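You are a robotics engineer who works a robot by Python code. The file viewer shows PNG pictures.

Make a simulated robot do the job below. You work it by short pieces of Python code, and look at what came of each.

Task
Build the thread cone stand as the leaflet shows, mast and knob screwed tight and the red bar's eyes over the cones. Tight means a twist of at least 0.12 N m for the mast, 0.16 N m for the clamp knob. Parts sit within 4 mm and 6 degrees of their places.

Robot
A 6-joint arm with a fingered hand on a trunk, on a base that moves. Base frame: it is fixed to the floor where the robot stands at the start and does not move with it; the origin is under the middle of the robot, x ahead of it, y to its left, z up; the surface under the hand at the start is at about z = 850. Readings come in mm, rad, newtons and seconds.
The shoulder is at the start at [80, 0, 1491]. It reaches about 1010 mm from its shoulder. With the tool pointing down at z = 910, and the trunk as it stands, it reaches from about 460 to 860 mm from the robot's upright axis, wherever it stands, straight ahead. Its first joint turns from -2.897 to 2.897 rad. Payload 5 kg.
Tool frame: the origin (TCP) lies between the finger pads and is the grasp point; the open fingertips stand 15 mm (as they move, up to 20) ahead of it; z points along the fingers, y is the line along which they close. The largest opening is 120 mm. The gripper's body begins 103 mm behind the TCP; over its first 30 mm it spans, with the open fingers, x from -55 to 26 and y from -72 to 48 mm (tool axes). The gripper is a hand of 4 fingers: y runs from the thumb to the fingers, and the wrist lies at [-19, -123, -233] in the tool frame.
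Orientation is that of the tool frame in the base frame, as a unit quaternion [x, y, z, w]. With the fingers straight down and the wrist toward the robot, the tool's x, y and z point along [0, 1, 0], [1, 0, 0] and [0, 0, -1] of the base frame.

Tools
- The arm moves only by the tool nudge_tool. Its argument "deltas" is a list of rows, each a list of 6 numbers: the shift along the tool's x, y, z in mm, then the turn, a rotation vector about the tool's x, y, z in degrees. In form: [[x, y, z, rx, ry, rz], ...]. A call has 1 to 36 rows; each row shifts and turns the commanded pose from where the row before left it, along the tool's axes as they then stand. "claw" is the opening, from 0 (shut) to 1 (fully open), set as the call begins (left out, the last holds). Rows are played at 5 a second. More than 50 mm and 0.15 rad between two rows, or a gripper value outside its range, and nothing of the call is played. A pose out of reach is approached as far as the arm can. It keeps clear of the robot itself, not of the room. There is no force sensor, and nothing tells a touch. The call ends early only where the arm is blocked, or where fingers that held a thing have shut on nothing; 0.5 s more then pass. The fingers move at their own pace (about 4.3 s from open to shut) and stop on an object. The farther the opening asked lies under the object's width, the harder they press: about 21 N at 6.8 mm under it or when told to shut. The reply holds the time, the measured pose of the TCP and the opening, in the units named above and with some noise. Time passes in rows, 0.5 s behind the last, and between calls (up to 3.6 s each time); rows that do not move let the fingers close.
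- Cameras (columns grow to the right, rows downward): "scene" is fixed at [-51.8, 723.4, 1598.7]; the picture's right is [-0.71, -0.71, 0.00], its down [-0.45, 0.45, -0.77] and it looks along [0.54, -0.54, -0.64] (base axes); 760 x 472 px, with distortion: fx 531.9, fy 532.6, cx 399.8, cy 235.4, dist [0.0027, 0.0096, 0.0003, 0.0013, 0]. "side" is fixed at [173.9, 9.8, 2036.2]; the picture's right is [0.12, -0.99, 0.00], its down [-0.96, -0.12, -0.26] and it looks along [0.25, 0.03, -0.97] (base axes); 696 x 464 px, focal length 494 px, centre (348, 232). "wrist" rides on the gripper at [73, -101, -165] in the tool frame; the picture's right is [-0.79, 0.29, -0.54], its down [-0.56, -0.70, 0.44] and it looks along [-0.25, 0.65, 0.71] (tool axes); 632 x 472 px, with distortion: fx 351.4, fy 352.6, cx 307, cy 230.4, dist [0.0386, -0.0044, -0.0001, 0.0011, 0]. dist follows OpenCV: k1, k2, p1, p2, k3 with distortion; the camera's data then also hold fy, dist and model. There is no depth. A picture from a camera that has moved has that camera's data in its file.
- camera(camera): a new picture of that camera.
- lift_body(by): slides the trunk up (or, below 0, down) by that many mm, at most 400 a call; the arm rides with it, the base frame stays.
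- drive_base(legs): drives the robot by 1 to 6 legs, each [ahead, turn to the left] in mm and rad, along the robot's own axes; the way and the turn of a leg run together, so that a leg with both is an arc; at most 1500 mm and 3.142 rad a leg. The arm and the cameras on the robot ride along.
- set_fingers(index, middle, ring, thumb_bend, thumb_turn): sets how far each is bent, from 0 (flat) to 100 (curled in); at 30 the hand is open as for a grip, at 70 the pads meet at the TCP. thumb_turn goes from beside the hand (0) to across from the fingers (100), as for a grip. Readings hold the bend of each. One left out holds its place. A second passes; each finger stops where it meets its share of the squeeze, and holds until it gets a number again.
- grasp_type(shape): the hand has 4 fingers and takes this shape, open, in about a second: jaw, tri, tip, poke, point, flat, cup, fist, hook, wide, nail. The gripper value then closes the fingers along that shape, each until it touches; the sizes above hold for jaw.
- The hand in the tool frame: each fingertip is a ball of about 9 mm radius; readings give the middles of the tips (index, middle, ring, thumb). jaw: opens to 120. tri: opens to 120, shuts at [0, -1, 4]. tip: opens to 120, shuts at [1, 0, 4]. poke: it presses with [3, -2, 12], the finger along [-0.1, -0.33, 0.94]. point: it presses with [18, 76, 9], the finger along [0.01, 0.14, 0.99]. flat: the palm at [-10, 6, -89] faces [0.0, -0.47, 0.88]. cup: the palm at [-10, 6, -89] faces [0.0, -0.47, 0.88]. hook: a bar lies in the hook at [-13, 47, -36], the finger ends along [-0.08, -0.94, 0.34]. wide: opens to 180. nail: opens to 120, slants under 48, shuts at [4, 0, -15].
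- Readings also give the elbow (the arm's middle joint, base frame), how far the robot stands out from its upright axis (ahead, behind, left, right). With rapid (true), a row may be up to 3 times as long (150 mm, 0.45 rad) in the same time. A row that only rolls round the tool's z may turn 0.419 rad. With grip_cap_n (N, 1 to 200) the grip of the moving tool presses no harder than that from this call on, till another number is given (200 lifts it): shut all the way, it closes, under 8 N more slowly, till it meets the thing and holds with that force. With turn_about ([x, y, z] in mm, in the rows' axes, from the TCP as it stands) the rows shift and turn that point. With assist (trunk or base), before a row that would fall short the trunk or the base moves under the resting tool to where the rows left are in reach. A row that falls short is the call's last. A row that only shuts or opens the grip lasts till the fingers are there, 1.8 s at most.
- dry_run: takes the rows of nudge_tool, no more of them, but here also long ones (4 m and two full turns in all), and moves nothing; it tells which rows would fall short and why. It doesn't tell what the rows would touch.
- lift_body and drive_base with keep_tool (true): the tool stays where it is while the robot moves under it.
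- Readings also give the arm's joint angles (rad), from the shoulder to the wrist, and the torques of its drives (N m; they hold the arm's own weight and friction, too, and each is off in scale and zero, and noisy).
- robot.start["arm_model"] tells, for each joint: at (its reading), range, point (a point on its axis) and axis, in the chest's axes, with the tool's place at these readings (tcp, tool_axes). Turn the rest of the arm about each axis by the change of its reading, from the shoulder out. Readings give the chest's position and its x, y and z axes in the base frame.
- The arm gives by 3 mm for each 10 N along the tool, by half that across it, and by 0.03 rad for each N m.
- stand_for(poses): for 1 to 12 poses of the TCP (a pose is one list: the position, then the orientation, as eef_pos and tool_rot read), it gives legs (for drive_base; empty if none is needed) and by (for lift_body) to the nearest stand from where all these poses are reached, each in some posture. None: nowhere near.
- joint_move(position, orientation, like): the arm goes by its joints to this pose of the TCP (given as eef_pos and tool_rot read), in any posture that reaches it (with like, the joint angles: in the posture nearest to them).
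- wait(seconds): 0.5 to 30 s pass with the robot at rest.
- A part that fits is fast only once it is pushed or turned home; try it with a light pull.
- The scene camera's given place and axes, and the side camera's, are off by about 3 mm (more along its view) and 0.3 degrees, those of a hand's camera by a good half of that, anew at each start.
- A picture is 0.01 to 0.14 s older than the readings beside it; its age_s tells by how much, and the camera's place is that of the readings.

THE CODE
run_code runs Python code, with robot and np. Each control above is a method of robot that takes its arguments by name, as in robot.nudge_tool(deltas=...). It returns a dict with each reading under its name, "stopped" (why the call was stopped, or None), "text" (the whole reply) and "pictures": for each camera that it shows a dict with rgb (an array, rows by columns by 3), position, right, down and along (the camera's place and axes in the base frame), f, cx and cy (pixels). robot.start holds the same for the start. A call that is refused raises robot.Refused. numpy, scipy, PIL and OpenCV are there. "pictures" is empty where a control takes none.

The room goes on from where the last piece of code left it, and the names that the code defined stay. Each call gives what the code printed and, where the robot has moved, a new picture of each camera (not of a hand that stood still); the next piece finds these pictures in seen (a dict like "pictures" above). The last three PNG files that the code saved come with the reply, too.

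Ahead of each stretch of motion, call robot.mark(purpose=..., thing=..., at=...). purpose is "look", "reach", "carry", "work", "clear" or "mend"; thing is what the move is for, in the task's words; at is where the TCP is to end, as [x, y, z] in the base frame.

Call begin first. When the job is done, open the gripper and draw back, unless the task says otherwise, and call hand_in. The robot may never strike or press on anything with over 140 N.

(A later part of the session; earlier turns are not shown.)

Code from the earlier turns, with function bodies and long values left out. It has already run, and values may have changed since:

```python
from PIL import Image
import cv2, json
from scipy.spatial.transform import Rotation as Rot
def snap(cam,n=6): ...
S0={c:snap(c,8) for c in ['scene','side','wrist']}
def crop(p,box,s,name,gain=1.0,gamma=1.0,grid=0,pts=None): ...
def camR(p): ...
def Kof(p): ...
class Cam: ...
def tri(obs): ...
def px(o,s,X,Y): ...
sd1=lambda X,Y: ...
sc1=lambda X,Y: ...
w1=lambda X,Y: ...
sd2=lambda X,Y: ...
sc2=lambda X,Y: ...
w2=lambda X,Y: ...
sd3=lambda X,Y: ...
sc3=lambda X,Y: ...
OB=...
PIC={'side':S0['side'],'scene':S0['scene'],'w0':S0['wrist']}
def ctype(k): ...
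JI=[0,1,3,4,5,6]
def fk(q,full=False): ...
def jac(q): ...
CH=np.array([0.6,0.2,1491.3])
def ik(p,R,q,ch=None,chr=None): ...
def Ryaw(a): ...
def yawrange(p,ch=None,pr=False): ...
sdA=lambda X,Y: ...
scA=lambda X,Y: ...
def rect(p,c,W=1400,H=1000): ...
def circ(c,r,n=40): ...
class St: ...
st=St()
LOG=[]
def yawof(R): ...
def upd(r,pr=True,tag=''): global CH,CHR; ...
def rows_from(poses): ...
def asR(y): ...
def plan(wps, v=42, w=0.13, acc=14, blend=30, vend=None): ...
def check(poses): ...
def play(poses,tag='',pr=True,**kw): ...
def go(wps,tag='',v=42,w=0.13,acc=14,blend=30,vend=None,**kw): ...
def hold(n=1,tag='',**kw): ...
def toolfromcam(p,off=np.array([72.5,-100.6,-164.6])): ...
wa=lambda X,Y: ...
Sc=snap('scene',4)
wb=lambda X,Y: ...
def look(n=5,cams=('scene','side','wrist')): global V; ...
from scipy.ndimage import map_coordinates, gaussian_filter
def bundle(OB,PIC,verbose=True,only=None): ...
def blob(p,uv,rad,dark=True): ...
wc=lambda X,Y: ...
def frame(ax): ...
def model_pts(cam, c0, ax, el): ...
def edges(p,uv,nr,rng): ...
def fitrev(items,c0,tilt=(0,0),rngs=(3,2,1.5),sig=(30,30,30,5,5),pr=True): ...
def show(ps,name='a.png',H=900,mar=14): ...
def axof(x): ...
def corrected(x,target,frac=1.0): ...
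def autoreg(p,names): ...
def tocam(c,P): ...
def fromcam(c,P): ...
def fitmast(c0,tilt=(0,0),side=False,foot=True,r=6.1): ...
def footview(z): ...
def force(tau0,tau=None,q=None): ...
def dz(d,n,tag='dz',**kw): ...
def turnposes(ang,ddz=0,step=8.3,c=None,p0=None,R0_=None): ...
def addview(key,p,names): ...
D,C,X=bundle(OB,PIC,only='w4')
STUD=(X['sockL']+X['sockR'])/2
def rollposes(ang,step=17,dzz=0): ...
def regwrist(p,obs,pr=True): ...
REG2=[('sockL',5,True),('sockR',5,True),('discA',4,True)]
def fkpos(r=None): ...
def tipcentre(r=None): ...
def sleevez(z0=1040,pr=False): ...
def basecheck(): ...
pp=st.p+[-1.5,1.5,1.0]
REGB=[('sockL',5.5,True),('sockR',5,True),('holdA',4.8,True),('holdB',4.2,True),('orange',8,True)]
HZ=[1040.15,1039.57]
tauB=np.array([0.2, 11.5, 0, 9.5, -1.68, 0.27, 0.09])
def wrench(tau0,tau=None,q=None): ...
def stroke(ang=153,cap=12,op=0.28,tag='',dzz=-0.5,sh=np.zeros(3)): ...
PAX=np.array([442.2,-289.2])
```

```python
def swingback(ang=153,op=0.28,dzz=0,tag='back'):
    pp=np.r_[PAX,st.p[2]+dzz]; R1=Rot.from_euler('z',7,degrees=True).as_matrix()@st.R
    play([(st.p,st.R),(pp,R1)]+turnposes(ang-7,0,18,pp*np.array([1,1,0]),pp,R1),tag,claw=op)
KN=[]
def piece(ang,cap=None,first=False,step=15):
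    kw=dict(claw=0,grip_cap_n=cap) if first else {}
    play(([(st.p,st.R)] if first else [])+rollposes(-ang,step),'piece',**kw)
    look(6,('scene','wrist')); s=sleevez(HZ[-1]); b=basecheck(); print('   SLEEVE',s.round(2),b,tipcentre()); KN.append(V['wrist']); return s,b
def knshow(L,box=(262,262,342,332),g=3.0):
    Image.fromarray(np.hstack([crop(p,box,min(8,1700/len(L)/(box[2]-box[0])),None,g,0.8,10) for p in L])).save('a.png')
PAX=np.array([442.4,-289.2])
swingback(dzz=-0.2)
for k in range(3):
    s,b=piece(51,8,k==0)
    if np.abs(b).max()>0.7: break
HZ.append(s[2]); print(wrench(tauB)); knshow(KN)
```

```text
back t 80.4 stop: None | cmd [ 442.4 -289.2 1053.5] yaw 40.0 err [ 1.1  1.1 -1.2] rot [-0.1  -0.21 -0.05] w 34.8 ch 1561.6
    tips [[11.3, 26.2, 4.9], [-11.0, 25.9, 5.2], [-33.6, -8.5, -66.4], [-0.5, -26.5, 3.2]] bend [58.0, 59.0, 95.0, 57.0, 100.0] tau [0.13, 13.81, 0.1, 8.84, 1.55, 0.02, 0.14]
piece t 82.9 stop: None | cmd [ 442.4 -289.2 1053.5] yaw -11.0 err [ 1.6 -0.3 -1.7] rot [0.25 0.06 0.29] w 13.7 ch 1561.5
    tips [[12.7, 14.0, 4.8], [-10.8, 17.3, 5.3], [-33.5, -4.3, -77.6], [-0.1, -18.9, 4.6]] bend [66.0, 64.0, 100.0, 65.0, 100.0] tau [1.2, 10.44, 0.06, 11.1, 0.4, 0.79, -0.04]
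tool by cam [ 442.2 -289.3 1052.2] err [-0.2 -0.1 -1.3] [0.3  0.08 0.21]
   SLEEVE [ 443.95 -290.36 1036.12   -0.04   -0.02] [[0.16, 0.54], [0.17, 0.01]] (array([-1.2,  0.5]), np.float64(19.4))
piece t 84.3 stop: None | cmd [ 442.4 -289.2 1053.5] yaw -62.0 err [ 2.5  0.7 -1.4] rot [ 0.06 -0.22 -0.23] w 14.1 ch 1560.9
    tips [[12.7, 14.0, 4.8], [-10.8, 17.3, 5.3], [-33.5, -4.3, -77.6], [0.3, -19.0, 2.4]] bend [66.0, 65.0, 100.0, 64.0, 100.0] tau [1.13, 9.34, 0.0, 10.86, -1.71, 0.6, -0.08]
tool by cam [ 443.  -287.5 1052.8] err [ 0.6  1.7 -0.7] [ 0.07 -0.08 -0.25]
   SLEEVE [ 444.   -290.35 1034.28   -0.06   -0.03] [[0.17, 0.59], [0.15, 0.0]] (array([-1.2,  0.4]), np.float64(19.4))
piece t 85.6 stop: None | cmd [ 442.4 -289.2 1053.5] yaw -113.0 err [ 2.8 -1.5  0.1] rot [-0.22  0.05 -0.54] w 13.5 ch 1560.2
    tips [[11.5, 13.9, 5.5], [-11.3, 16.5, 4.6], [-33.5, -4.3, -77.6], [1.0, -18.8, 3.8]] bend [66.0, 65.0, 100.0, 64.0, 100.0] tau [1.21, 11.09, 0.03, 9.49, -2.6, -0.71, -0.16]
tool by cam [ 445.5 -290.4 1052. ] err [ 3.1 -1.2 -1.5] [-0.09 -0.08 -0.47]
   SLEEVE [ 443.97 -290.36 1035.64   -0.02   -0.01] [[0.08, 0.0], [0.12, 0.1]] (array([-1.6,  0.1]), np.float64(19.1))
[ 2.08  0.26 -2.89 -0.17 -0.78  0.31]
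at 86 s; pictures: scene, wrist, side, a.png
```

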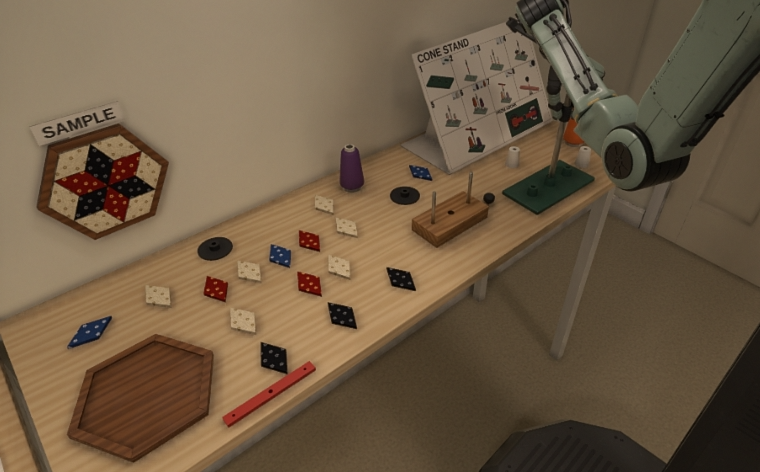

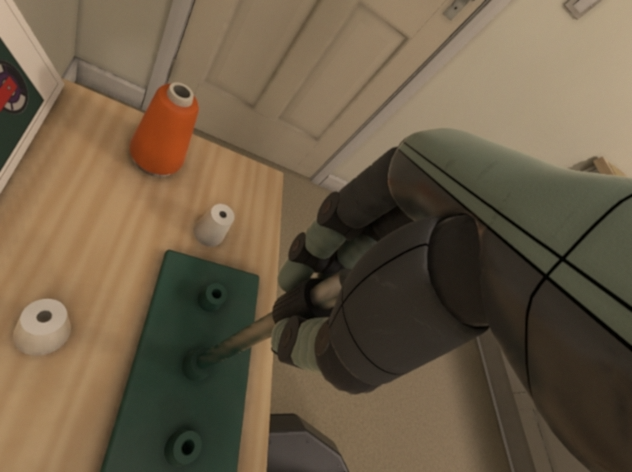

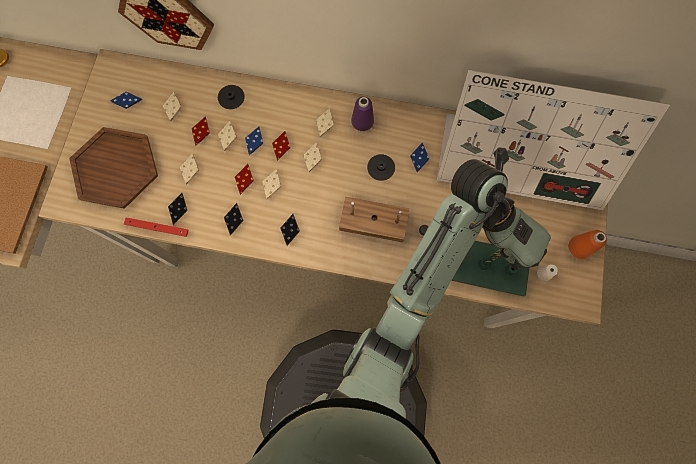

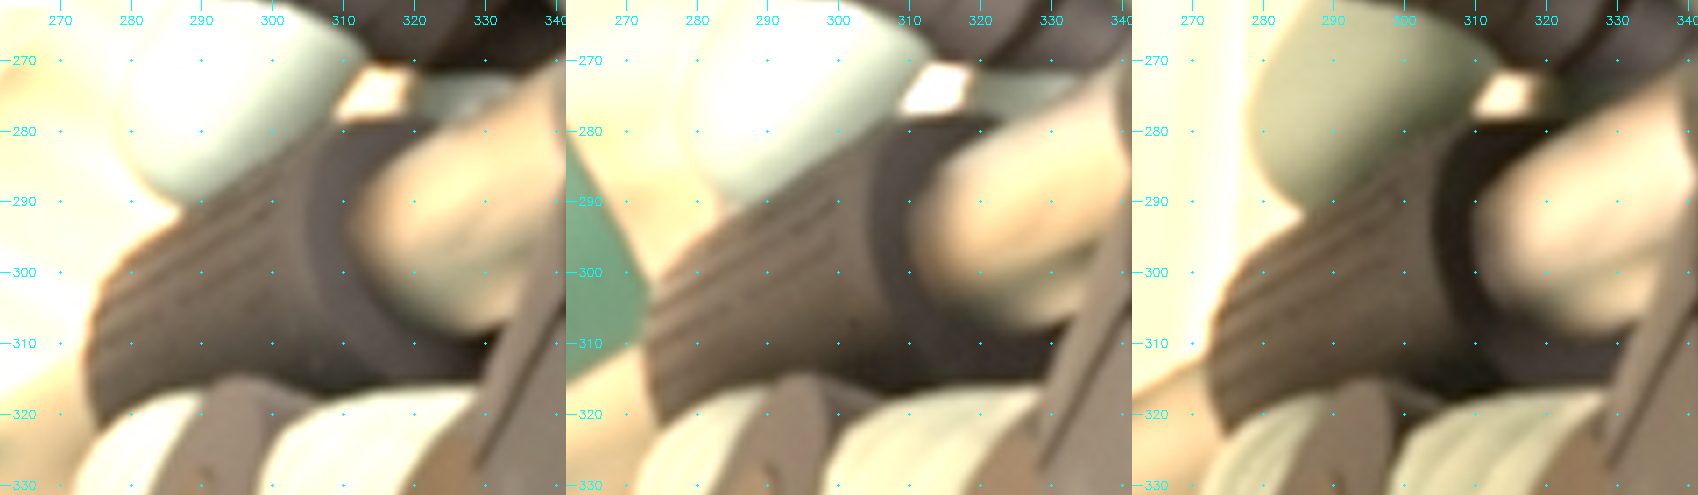

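```python
def knurl(p,zc=None,r=12,s0=4,s1=28,a0=-75,a1=75):
    c=p['cam']; zc=HZ[-1] if zc is None else zc
    x=fitrev([(p,('c',0,11.7,-85,5)),(p,('s',40,55,6.8,6.8,(1,-1))),(p,('c',34,6.8,-70,70))],[STUD[0],STUD[1],zc],sig=(2,2,2,.1,.1),pr=False)
    d=c.t-x[:3]; d[2]=0; d/=np.linalg.norm(d); e=np.cross([0,0,1],d)
    a=np.radians(np.arange(a0,a1,0.5)); s=np.linspace(s0,s1,40)
    P=x[:3]+r*(np.cos(a)[None,:,None]*d+np.sin(a)[None,:,None]*e)+s[:,None,None]*np.array([0,0,1.])
    uv=c.proj(P.reshape(-1,3)); I=map_coordinates(p['rgbf'].sum(2),[uv[:,1],uv[:,0]],order=3).reshape(len(s),-1)
    return I/gaussian_filter(I,(0,14))-1
def knplot(L,name='b.png'):
    rows=[np.pad(np.clip(128+knurl(p)*900,0,255),((0,2),(0,0))) for p in L]
    im=cv2.resize(np.vstack(rows).astype(np.uint8),None,fx=4,fy=3,interpolation=cv2.INTER_LINEAR); Image.fromarray(im).save(name)
swingback(dzz=-0.2)
K1=KN; KN=[]
for k,a in enumerate([22,38,38]):
    s,b=piece(a,8,k==0)
    if np.abs(b).max()>0.9: break
knshow(KN); knplot(K1+KN)
```

```text
back t 89.6 stop: None | cmd [ 442.4 -289.2 1053.3] yaw 40.0 err [ 0.6 -0.5 -0.8] rot [0.05 0.1  0.1 ] w 33.5 ch 1561.6
    tips [[11.1, 26.3, 3.9], [-11.5, 25.7, 4.0], [-33.7, -8.3, -64.9], [0.3, -27.4, 4.7]] bend [58.0, 59.0, 95.0, 59.0, 100.0] tau [-0.08, 14.26, -0.05, 9.0, 1.6, 0.01, 0.13]
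piece t 91.7 stop: None | cmd [ 442.4 -289.2 1053.3] yaw 18.0 err [ 0.7  0.  -0.6] rot [ 0.07  0.09 -0.34] w 13.8 ch 1561.6
    tips [[10.6, 13.7, 5.0], [-11.1, 18.0, 4.2], [-32.9, -6.6, -76.1], [0.1, -17.8, 3.9]] bend [66.0, 64.0, 100.0, 65.0, 100.0] tau [0.12, 12.65, -0.1, 10.17, 1.6, 0.93, -0.04]
tool by cam [ 441.8 -289.8 1053.6] err [-0.6 -0.6  0.3] [ 0.12  0.01 -0.27]
   SLEEVE [ 444.2  -290.32 1035.68   -0.02   -0.01] [[0.18, 0.58], [0.14, 0.06]] (array([-3.2,  0.8]), np.float64(18.9))
piece t 93.0 stop: None | cmd [ 442.4 -289.2 1053.3] yaw -20.0 err [ 1.2  1.2 -0.9] rot [ 0.07 -0.09 -0.2 ] w 14.6 ch 1560.4
    tips [[12.4, 13.6, 5.2], [-11.1, 17.8, 4.6], [-33.0, -4.5, -77.7], [0.1, -17.8, 3.9]] bend [67.0, 64.0, 100.0, 65.0, 100.0] tau [1.45, 10.59, -0.14, 11.06, -0.77, 1.5, -0.08]
tool by cam [ 443.2 -289.1 1052.9] err [ 0.8  0.1 -0.4] [ 0.07 -0.11 -0.41]
   SLEEVE [ 444.   -290.35 1035.4    -0.05   -0.02] [[0.18, 0.54], [0.11, 0.06]] (array([-2. ,  1.1]), np.float64(19.0))
piece t 94.3 stop: None | cmd [ 442.4 -289.2 1053.3] yaw -58.0 err [ 2.4 -0.3 -0.1] rot [-0.49 -0.38 -0.06] w 16.0 ch 1560.3
    tips [[12.4, 13.6, 5.2], [-10.8, 17.1, 4.3], [-33.0, -4.5, -77.7], [-1.7, -18.6, 2.9]] bend [66.0, 65.0, 100.0, 64.0, 100.0] tau [1.4, 9.5, 0.08, 10.85, -2.19, 1.03, -0.04]
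tool by cam [ 444.3 -288.7 1052.1] err [ 1.9  0.5 -1.2] [-0.17 -0.41 -0.04]
   SLEEVE [ 443.76 -290.38 1034.52   -0.05   -0.02] [[0.2, 0.54], [0.16, -0.02]] (array([-1.4,  0.5]), np.float64(19.1))
at 94 s; pictures: scene, wrist, side, a.png, b.png
```

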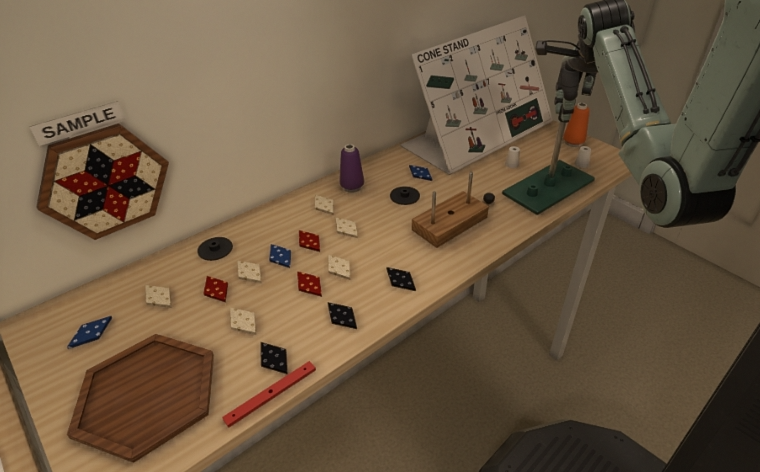

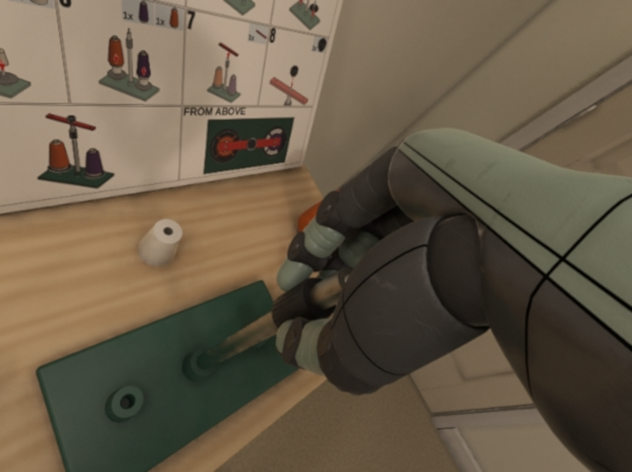

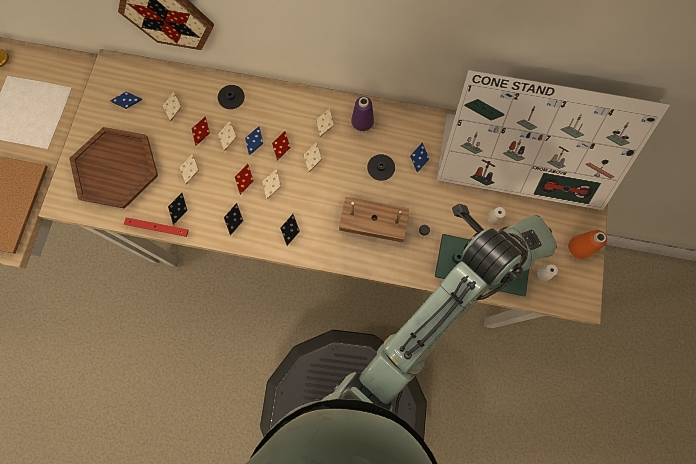

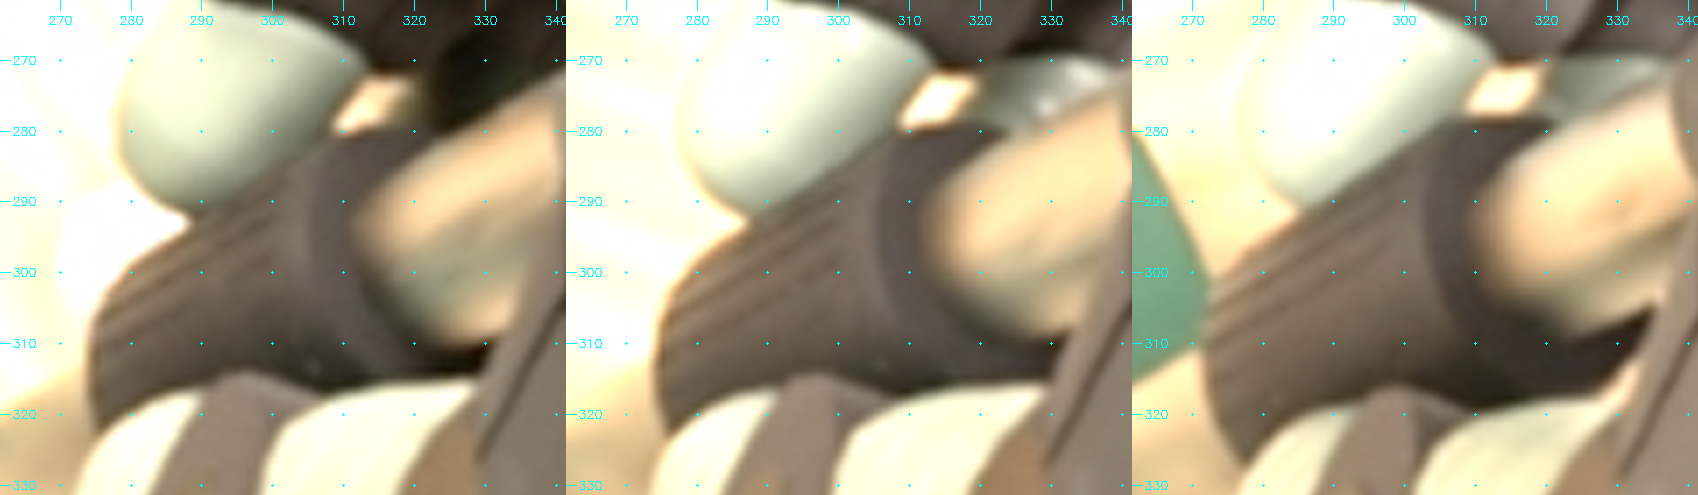

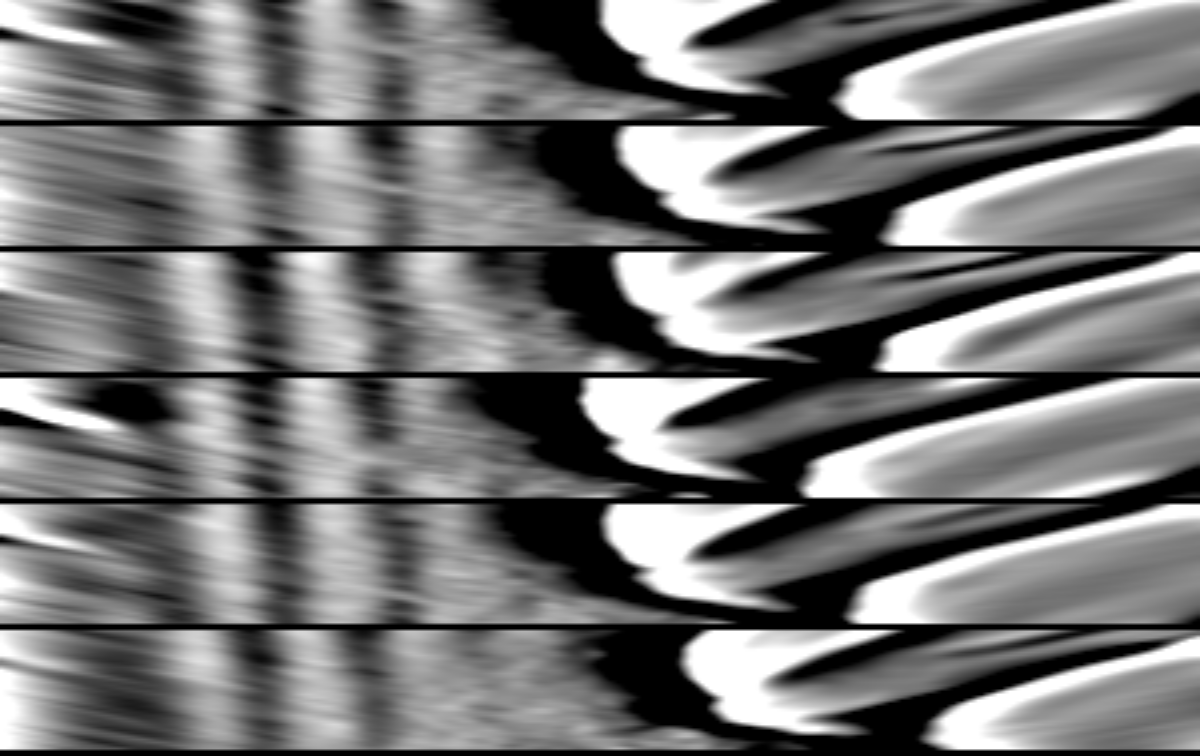

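```python
tauM=np.array([1.13, 9.34, 0.0, 10.86, -1.71, 0.6, -0.08]); print(wrench(tauM))
s,b=piece(11,16,True,step=6); print(wrench(tauM))
knshow(KN[-3:],(255,250,345,370),2.2); knplot(KN)
```

```text
[-0.32  0.4   1.21  0.62  0.14  0.22]
piece t 95.4 stop: None | cmd [ 442.4 -289.2 1053.3] yaw -69.0 err [2.1 1.2 0.8] rot [-0.25  0.07 -0.02] w 13.9 ch 1560.3
    tips [[12.4, 13.6, 5.2], [-11.9, 17.9, 3.8], [-33.0, -4.5, -77.7], [-3.3, -18.2, 3.4]] bend [66.0, 65.0, 100.0, 65.0, 100.0] tau [1.81, 10.08, -0.09, 10.45, -2.59, 0.77, 0.14]
tool by cam [ 444.3 -289.4 1054.3] err [ 1.9 -0.2  1. ] [-0.19  0.02  0.02]
   SLEEVE [ 444.   -290.36 1035.06    0.01    0.  ] [[0.23, 0.58], [0.11, 0.05]] (array([-2.3,  1.1]), np.float64(19.3))
[-2.34  1.75  0.86  0.41 -0.63  0.72]
at 95 s; pictures: scene, wrist, side, a.png, b.png
```

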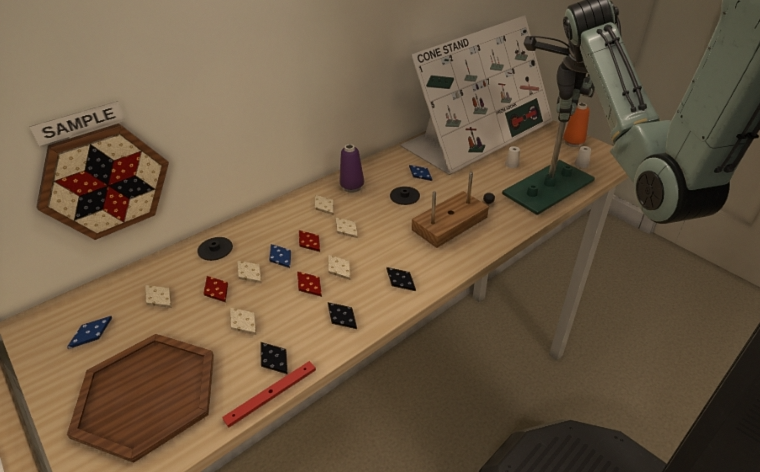

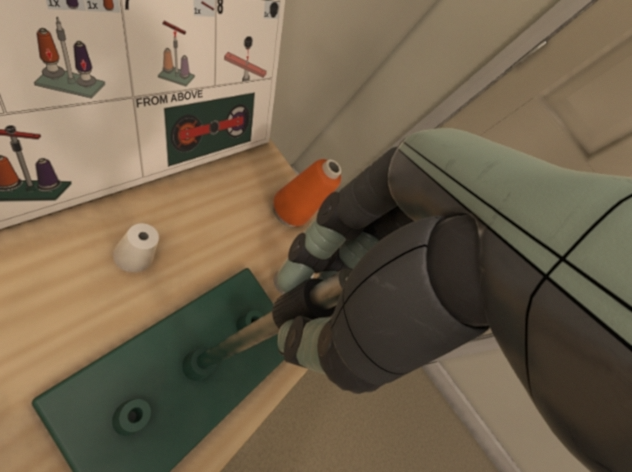

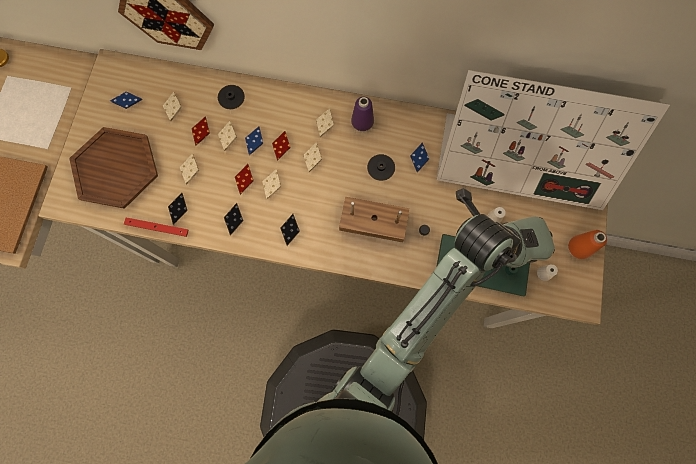

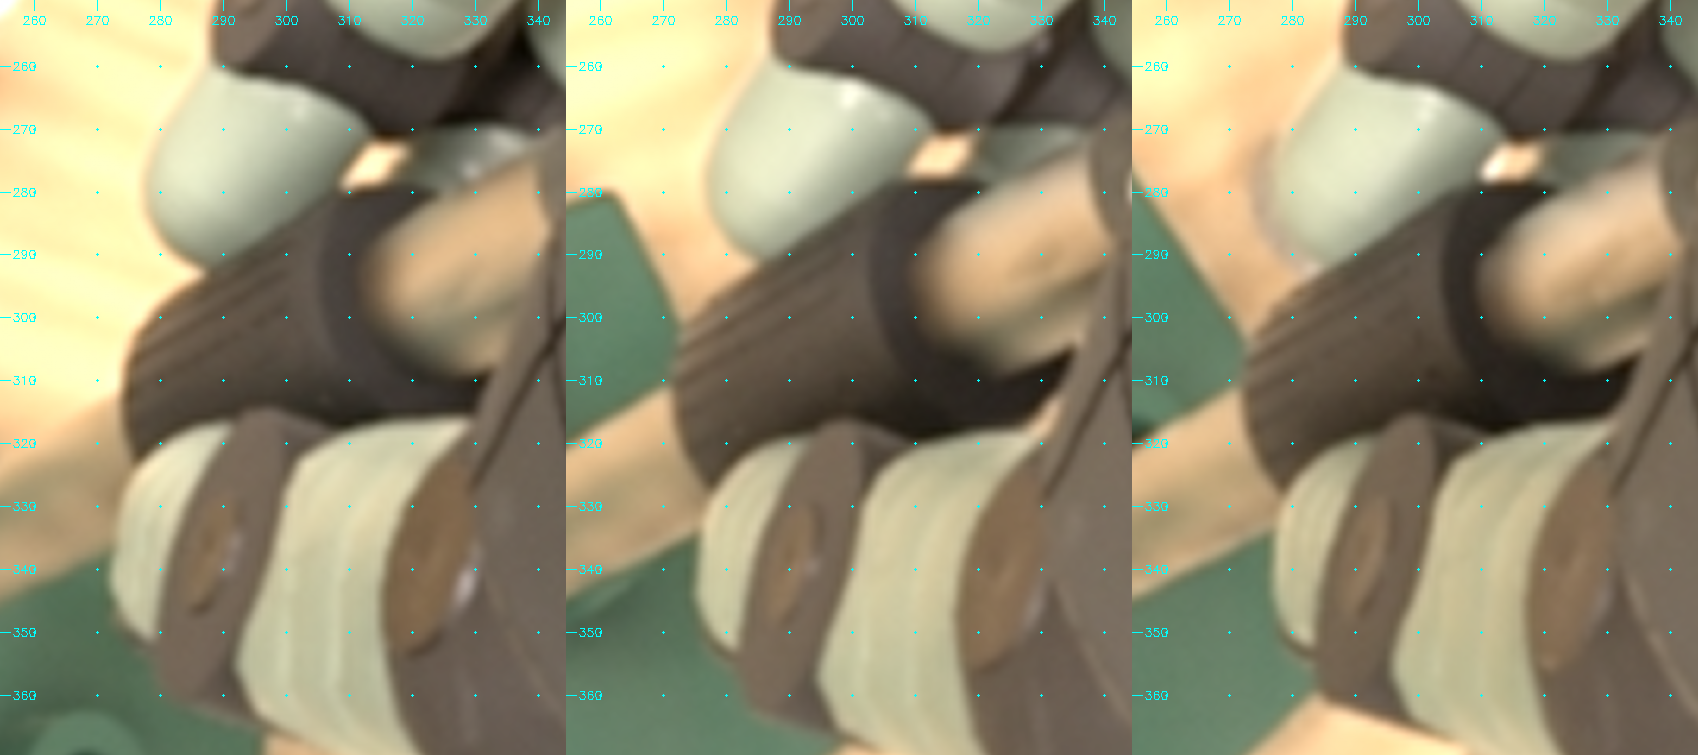

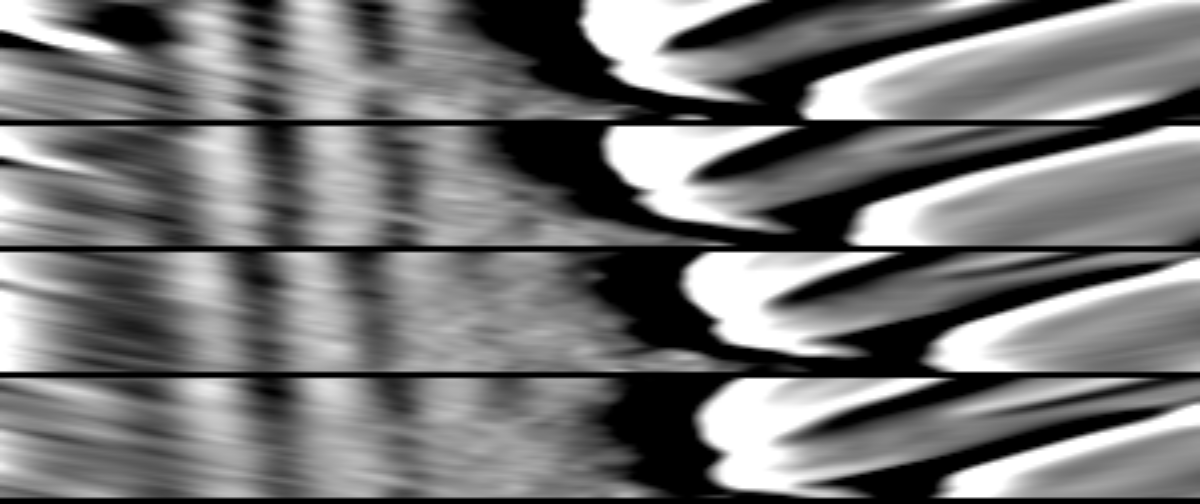

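```python
s,b=piece(18,21,True,step=6); print(wrench(tauM))
knshow(KN[-3:],(255,250,345,370),2.2); knplot(KN)
```

```text
piece t 96.9 stop: None | cmd [ 442.4 -289.2 1053.3] yaw -87.0 err [ 3.3  0.8 -0.7] rot [-0.33 -0.35  0.44] w 13.3 ch 1560.5
    tips [[11.9, 13.1, 4.0], [-11.9, 17.9, 3.8], [-33.0, -4.5, -77.7], [-2.1, -16.6, 3.5]] bend [67.0, 65.0, 100.0, 65.0, 100.0] tau [3.12, 9.94, 0.08, 10.05, -3.91, 0.15, 0.23]
tool by cam [ 446.2 -288.4 1054.1] err [3.8 0.8 0.8] [-0.36 -0.54  0.49]
   SLEEVE [ 444.12 -290.34 1034.74    0.07    0.03] [[0.33, 0.52], [0.17, -0.03]] (array([-2.8,  1.9]), np.float64(18.5))
[-2.32  3.17  0.01  0.71 -1.65  1.51]
at 97 s; pictures: scene, wrist, side, a.png, b.png
```

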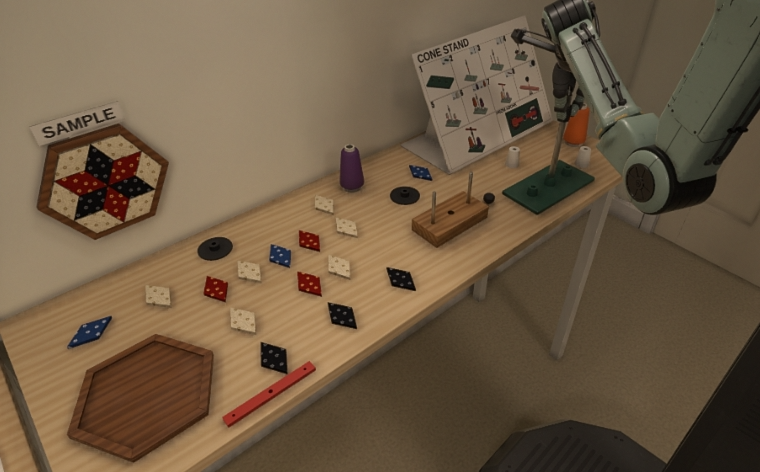

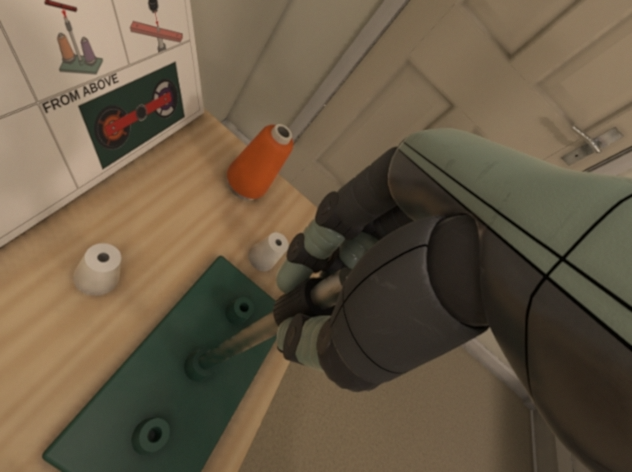

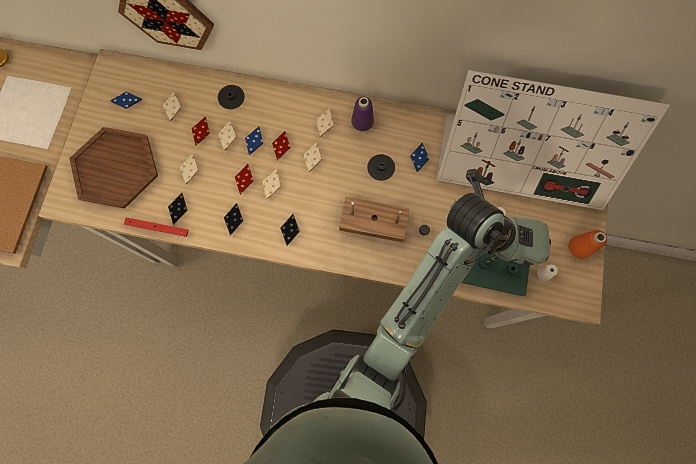

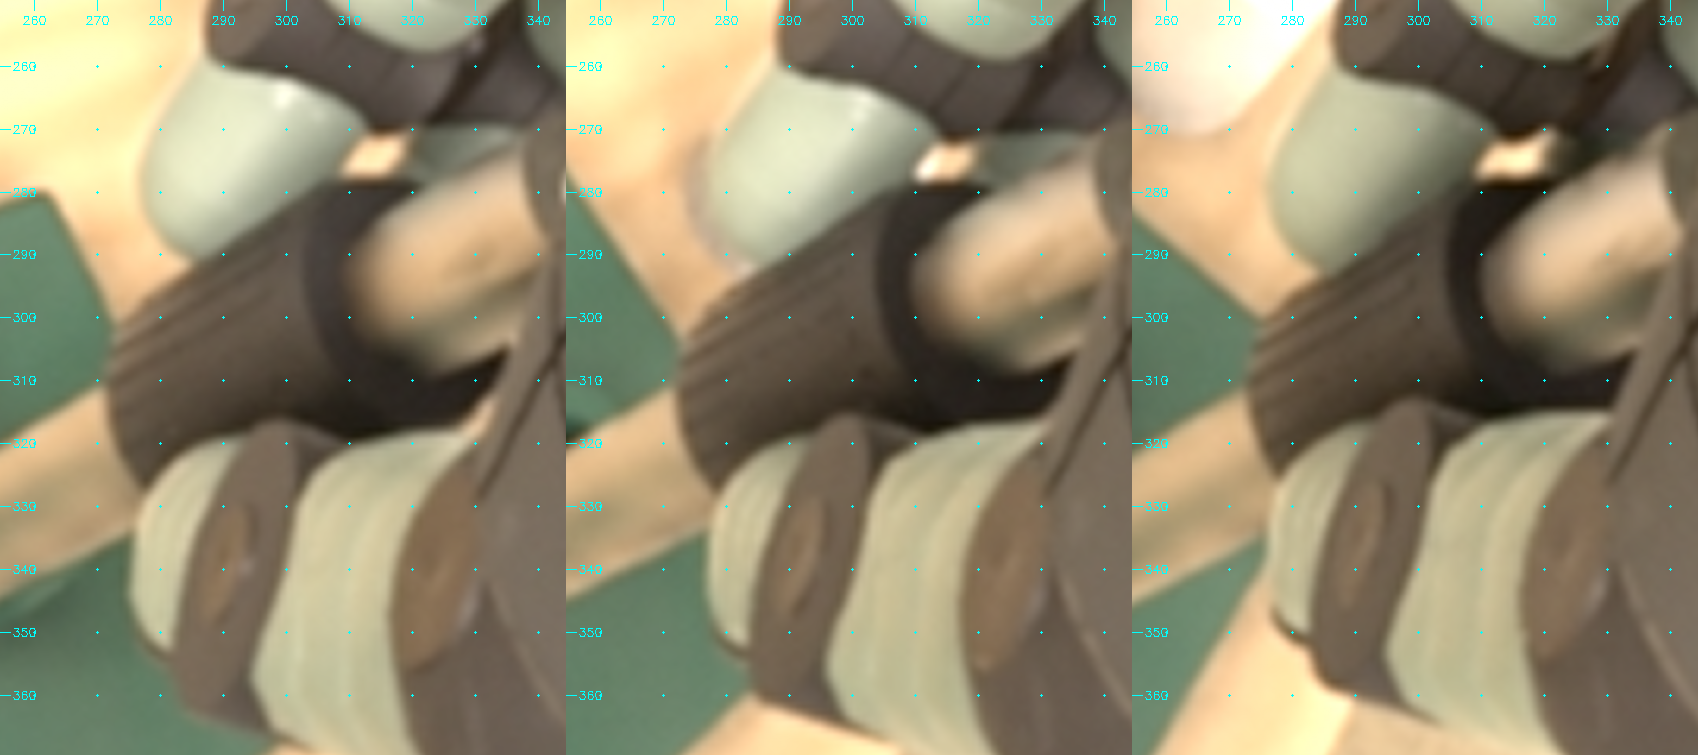

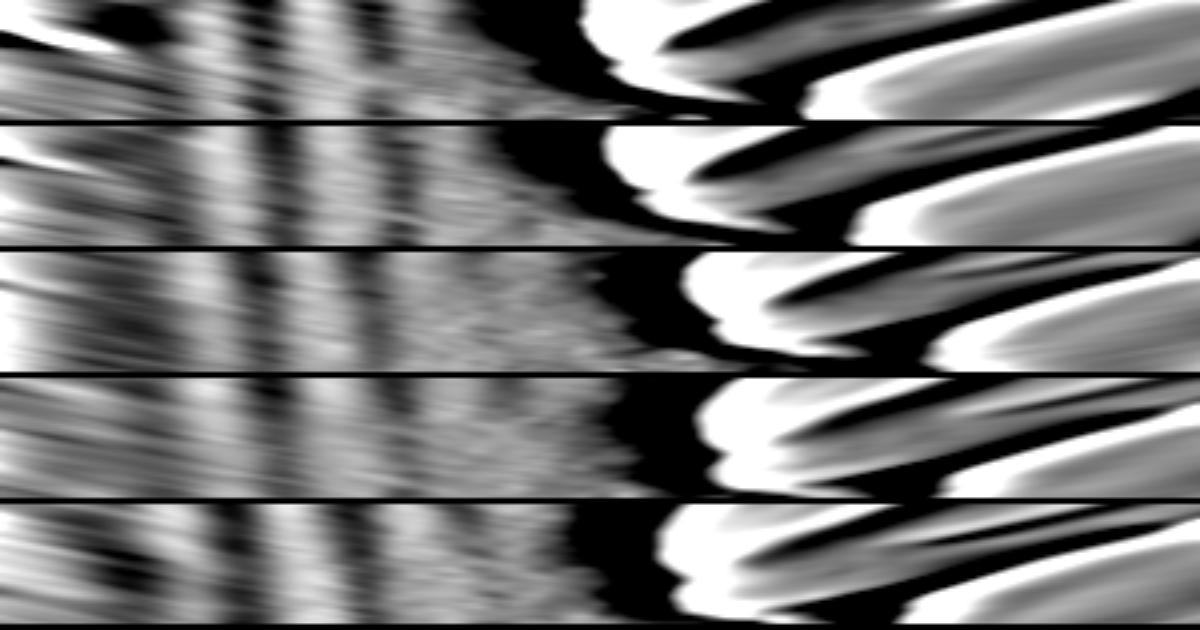

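```python
robot.mark(purpose='clear',thing='mast',at=[460,-245,1138])
hold(1,'open',claw=0.34)
print('free now; wrench before letting go',wrench(st.tau,LOG[-2]['r']['joint torques']))
go([([442.6,-289.2,1140],-68,10),([460,-240,1138],-62)],'up',v=35)
robot.mark(purpose='reach',thing='right spool pin',at=[519,-71,946])
upd(robot.grasp_type(shape='tip'))
print(X['pinR'],X['pinL'])
go([([517,-70,1060],-52,50),([517,-70,995],-52)],'over pin',v=24,claw=0.28)
look(6)
crop(V['scene'],(420,20,560,215),6,'a.png',1.5,0.8,10)
pts=np.vstack([circ(X['pinR'],4),circ(np.r_[X['pinR'][:2],885],4)])
crop(V['wrist'],(170,230,400,440),5,'b.png',1.3,0.8,20,V['wrist']['cam'].proj(pts));
```

```text
open t 98.6 stop: None | cmd [ 442.4 -289.2 1053.3] yaw -87.0 err [-0.2 -1.1  0.5] rot [ 0.    0.   -0.14] w 42.2 ch 1561.2
    tips [[10.6, 30.2, 5.6], [-11.8, 30.4, 3.8], [-32.7, -7.9, -66.2], [-1.1, -31.5, 3.2]] bend [56.0, 56.0, 95.0, 56.0, 100.0] tau [0.47, 10.38, -0.04, 9.75, -1.29, 0.67, 0.09]
free now; wrench before letting go [ 3.39  2.12 -1.79  1.05 -0.74  0.9 ]
up t 100.4 stop: None | cmd [ 460. -240. 1138.] yaw -62.0 err [ 1.3 -1.2  0.4] rot [-0.11 -0.03  0.13] w 42.2 ch 1560.3
    tips [[10.6, 30.2, 5.6], [-11.8, 30.4, 3.8], [-33.4, -7.9, -65.0], [-1.1, -31.5, 3.2]] bend [56.0, 56.0, 95.0, 56.0, 100.0] tau [0.77, 10.02, -0.25, 9.34, -0.66, 1.01, 0.07]
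 t 101.3 stop: None | cmd [ 460. -240. 1138.] yaw -62.0 err [ 0.8 -0.7  0.8] rot [-0.08 -0.14  0.13] w 113.8 ch 1560.2
    tips [[0.4, 65.4, 3.9], [-11.9, -4.8, -52.8], [-33.4, -7.9, -65.0], [0.2, -69.0, 2.9]] bend [31.0, 92.0, 95.0, 23.0, 99.0] tau [0.36, 9.66, -0.06, 8.77, -0.71, 0.91, 0.1]
[518.97175506 -70.63264599 964.13721377] [526.17734632  39.20070381 965.55915792]
over pin t 104.2 stop: None | cmd [517. -70. 995.] yaw -52.0 err [3.  0.  0.3] rot [ 0.11  0.04 -0.19] w 32.3 ch 1560.3
    tips [[0.7, 26.0, 5.7], [-12.4, -4.7, -54.3], [-32.7, -7.9, -66.0], [-0.2, -26.6, 3.5]] bend [58.0, 93.0, 95.0, 59.0, 100.0] tau [0.56, 8.06, -0.17, 10.25, -1.28, 0.69, 0.12]
tool by cam [517.1 -70.3 994.8] err [ 0.1 -0.3 -0.2] [ 0.19 -0.03 -0.23]
at 104 s; pictures: scene, wrist, side, a.png, b.png
```

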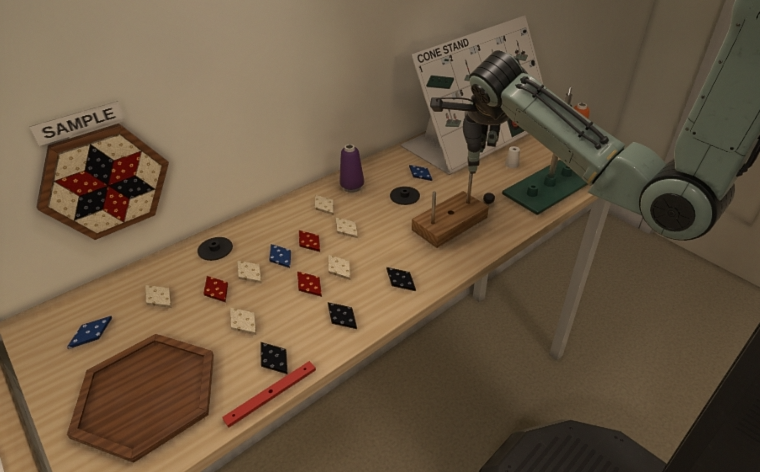

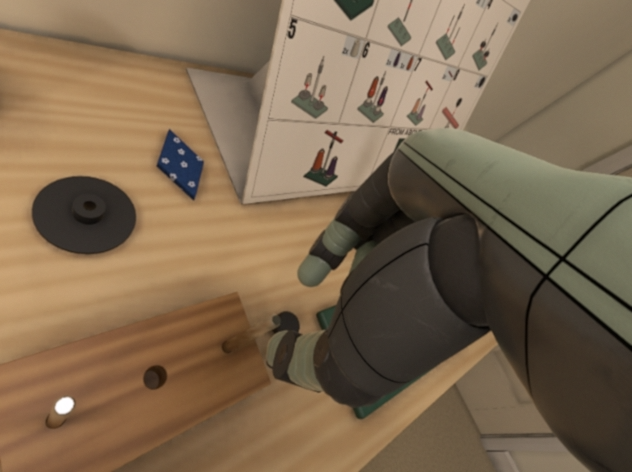

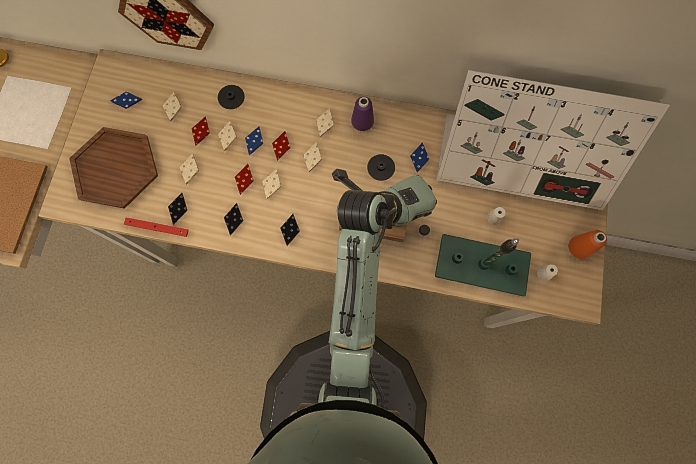

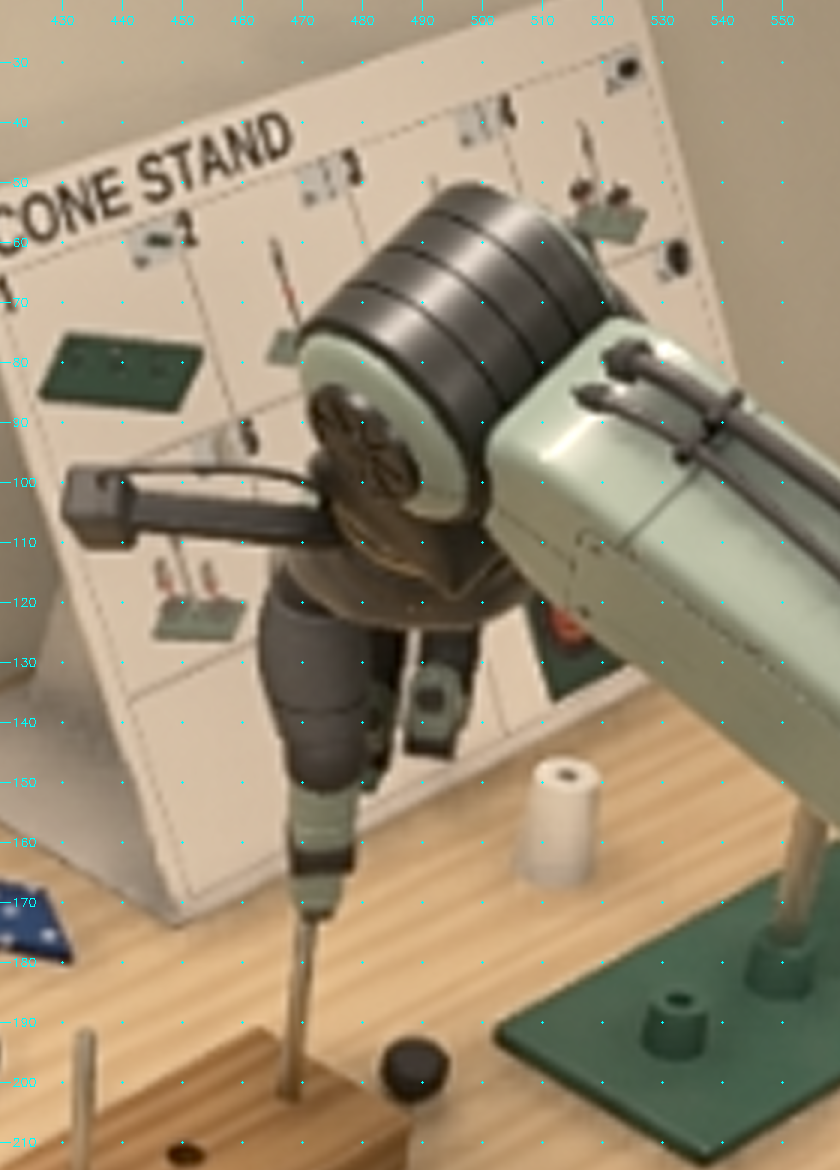

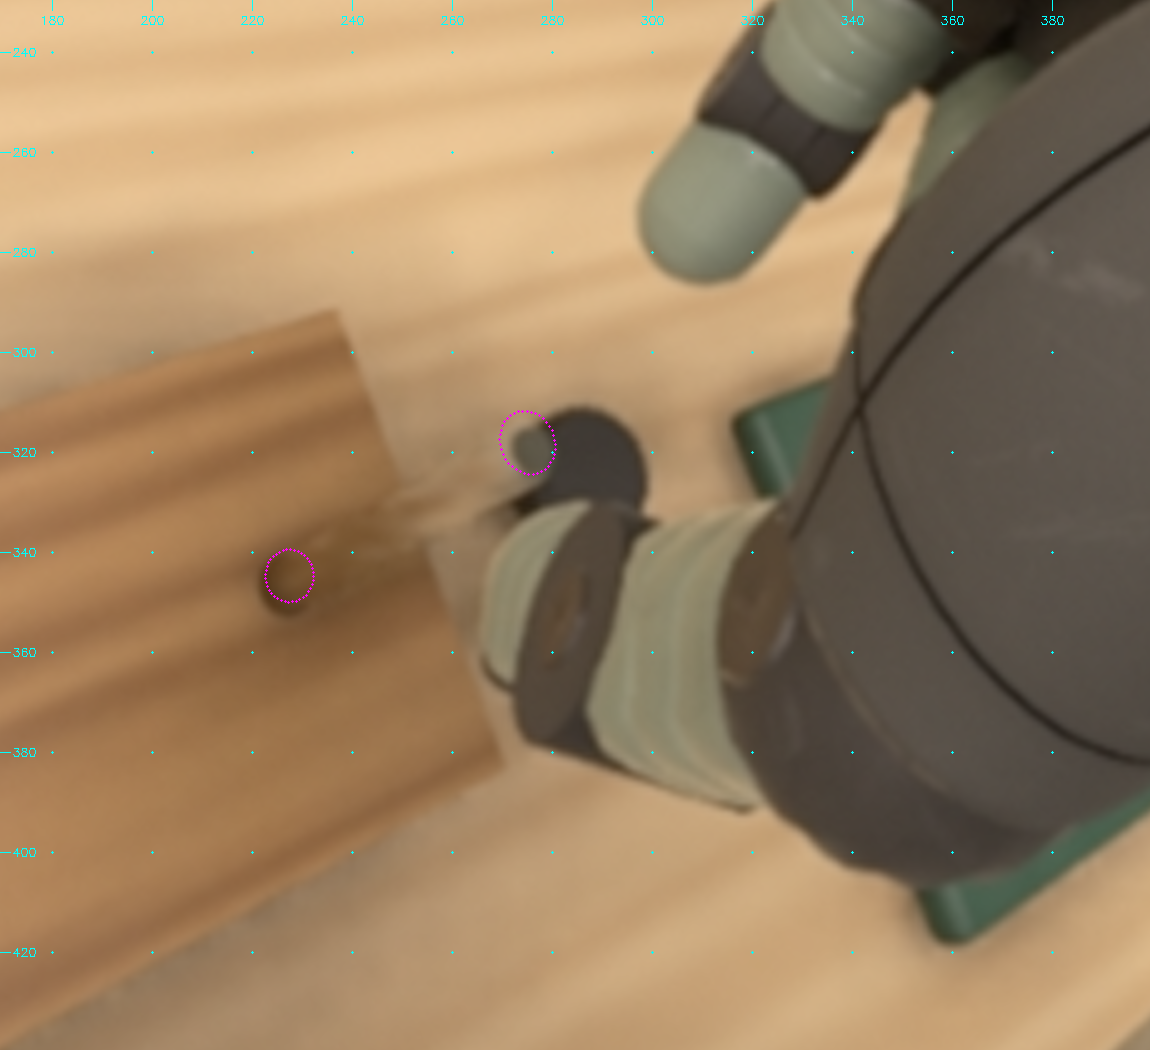

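```python
w=V['wrist']; V5=V
addview('w5',w,[('discA',4,True),('pinL',3.8,False),('bluedot',3.5,False)])
OB['blkFR']['w5']=wb(338,308); OB['blkNR']['w5']=wb(507,769)
D,C,X=bundle(OB,PIC,only='w5'); STUD=(X['sockL']+X['sockR'])/2
for c in('side','scene'): V[c]['cam']=C[c]
regwrist(w,[(X[n],OB[n]['w5']) for n in OB if 'w5' in OB[n]])
tp,tR=w['tool']; print('pinR',X['pinR'],'in tool',tR.T@(X['pinR']-tp), 'fk',fkpos())
def caps(a,b,r,r2=None,n=6):
    r2=r if r2 is None else r2
    return [np.r_[np.array(a)*(1-t)+np.array(b)*t,r*(1-t)+r2*t] for t in np.linspace(0,1,n)]
def handmodel(wd=30):
    h=wd/2+9; S=[]
    S+=caps((-19,-123,-233),(-19,-81,-177),50,42,4)
    S+=caps((-19,-81,-177),(-19,-58,-148),41,38,3)
    for x in(-37,-26,-14,-2,9): S+=caps((x,-45,-135),(x*0.9+1,40,-88),18,16,9)
    for x in(11,-11):
        S+=caps((x+3,45,-82),(x,38+h*0.55,-40),12,11)+caps((x,38+h*0.55,-40),(x,h,4),11,9.5)
    S+=caps((-36,42,-84),(-36,25,-48),11)+caps((-36,25,-48),(-34,-8,-62),10)
    S+=caps((2,-45,-112),(0,-38-h*0.4,-55),22,19)+caps((0,-38-h*0.4,-55),(0,-h,4),14,10)
    S+=caps((76,-108,-173),(76,-108,-173),22,n=1)+caps((70,-106,-174),(10,-85,-178),8)
    return np.array(S)
def armmodel(q,ch=None):
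    ch=CH if ch is None else ch
    p,R,pts,axs=fk(q,True); pts=pts+ch
    return np.array(caps(pts[1],pts[2],68,66,8)+caps(pts[2],pts[3],66,52,3)+caps(pts[3],pts[4],52,42,8))
def robotspheres(p,R,q,wd=30,ch=None):
    H=handmodel(wd); return np.vstack([np.c_[H[:,:3]@R.T+p,H[:,3]],armmodel(q,ch)])
def drawS(pic,S,box,s):
    b=crop(pic,box,s,None,1.5,0.8); c=pic['cam']
    for x in S:
        uv=c.proj(x[:3]); r=x[3]*pic['f']/((x[:3]-c.t)@c.R[:,2])
        cv2.circle(b,(int((uv[0]-box[0]+.5)*s),int((uv[1]-box[1]+.5)*s)),int(r*s),(255,255,0),1)
    return b
a=drawS(V['scene'],robotspheres(tp,tR,st.q,32),(420,30,760,260),4)
Sc['cam']=C['scene']; l=[l for l in LOG if l['tag']=='shut'][0]
b=drawS(Sc,robotspheres(l['p']+[0,-.7,-1.5],l['R'],np.array(l['r']['joint angles']),20),(410,0,750,230),4)
Image.fromarray(a).save('a.png'); Image.fromarray(b).save('b.png')
Image.fromarray(drawS(V['side'],robotspheres(tp,tR,st.q,32),(300,150,550,400),4)).save('c.png')
```

```text
side [ 1.18 -1.6   1.06 -0.07  0.14 -0.06]
scene [ 4.45 -1.31  3.21 -0.19  0.13  0.24]
wrist [-0.62 -0.84  0.86 -0.08  0.05 -0.05]
[[-0.26  0.33 -0.59 -0.01 -0.02 -0.01]
 [-0.07 -0.39 -0.2  -0.01  0.01 -0.  ]
 [-0.57 -0.68  0.26  0.02 -0.01 -0.01]
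 [ 0.81  0.44  0.03 -0.01  0.03 -0.  ]
 [-0.04  0.26  0.01 -0.01  0.    0.  ]
 [ 0.03 -0.27  0.56  0.01  0.    0.02]]
discA [667.  -18.5 868.9] {'side': [0.1, -0.0], 'scene': [0.1, 0.1], 'w0': [-0.1, -0.1], 'w1': [0.3, -0.1], 'w3': [-0.0, 0.1], 'w5': [0.0, 0.0]}
pinL [526.1  39.7 965.1] {'side': [-0.2, -0.0], 'scene': [-0.1, 0.1], 'w1': [-0.1, 0.0], 'w2': [0.1, -0.1], 'w5': [0.1, -0.0]}
blkFR [556.4 -97.9 884.2] {'side': [-0.3, 0.3], 'scene': [-0.3, -0.3], 'w0': [0.2, 0.0], 'w1': [-0.0, 0.1], 'w5': [0.0, 0.1]}
blkNR [477.1 -91.7 884.2] {'side': [0.2, 0.1], 'scene': [0.2, -0.3], 'w5': [-0.5, 0.0]}
bluedot [ 702.4 -114.5  861.1] {'side': [0.0, 0.0], 'scene': [-0.1, 0.2], 'w0': [-0.0, -0.1], 'w3': [-0.1, 0.0], 'w5': [0.2, -0.2]}
reg [ 0.03 -0.27  0.58  0.01 -0.    0.02] [[-0.0, -0.0], [0.1, -0.0], [0.0, 0.1], [-0.5, 0.0], [0.2, -0.2]] tool [517.5 -71.  994.5] -cmd [ 0.5 -1.  -0.5]
pinR [518.94934442 -70.2230629  963.75438194] in tool [ 1.52660158  0.3573757  30.76975645] fk [519.7140207  -70.2200244  994.56403557]
at 104 s; pictures: a.png, b.png, c.png
```

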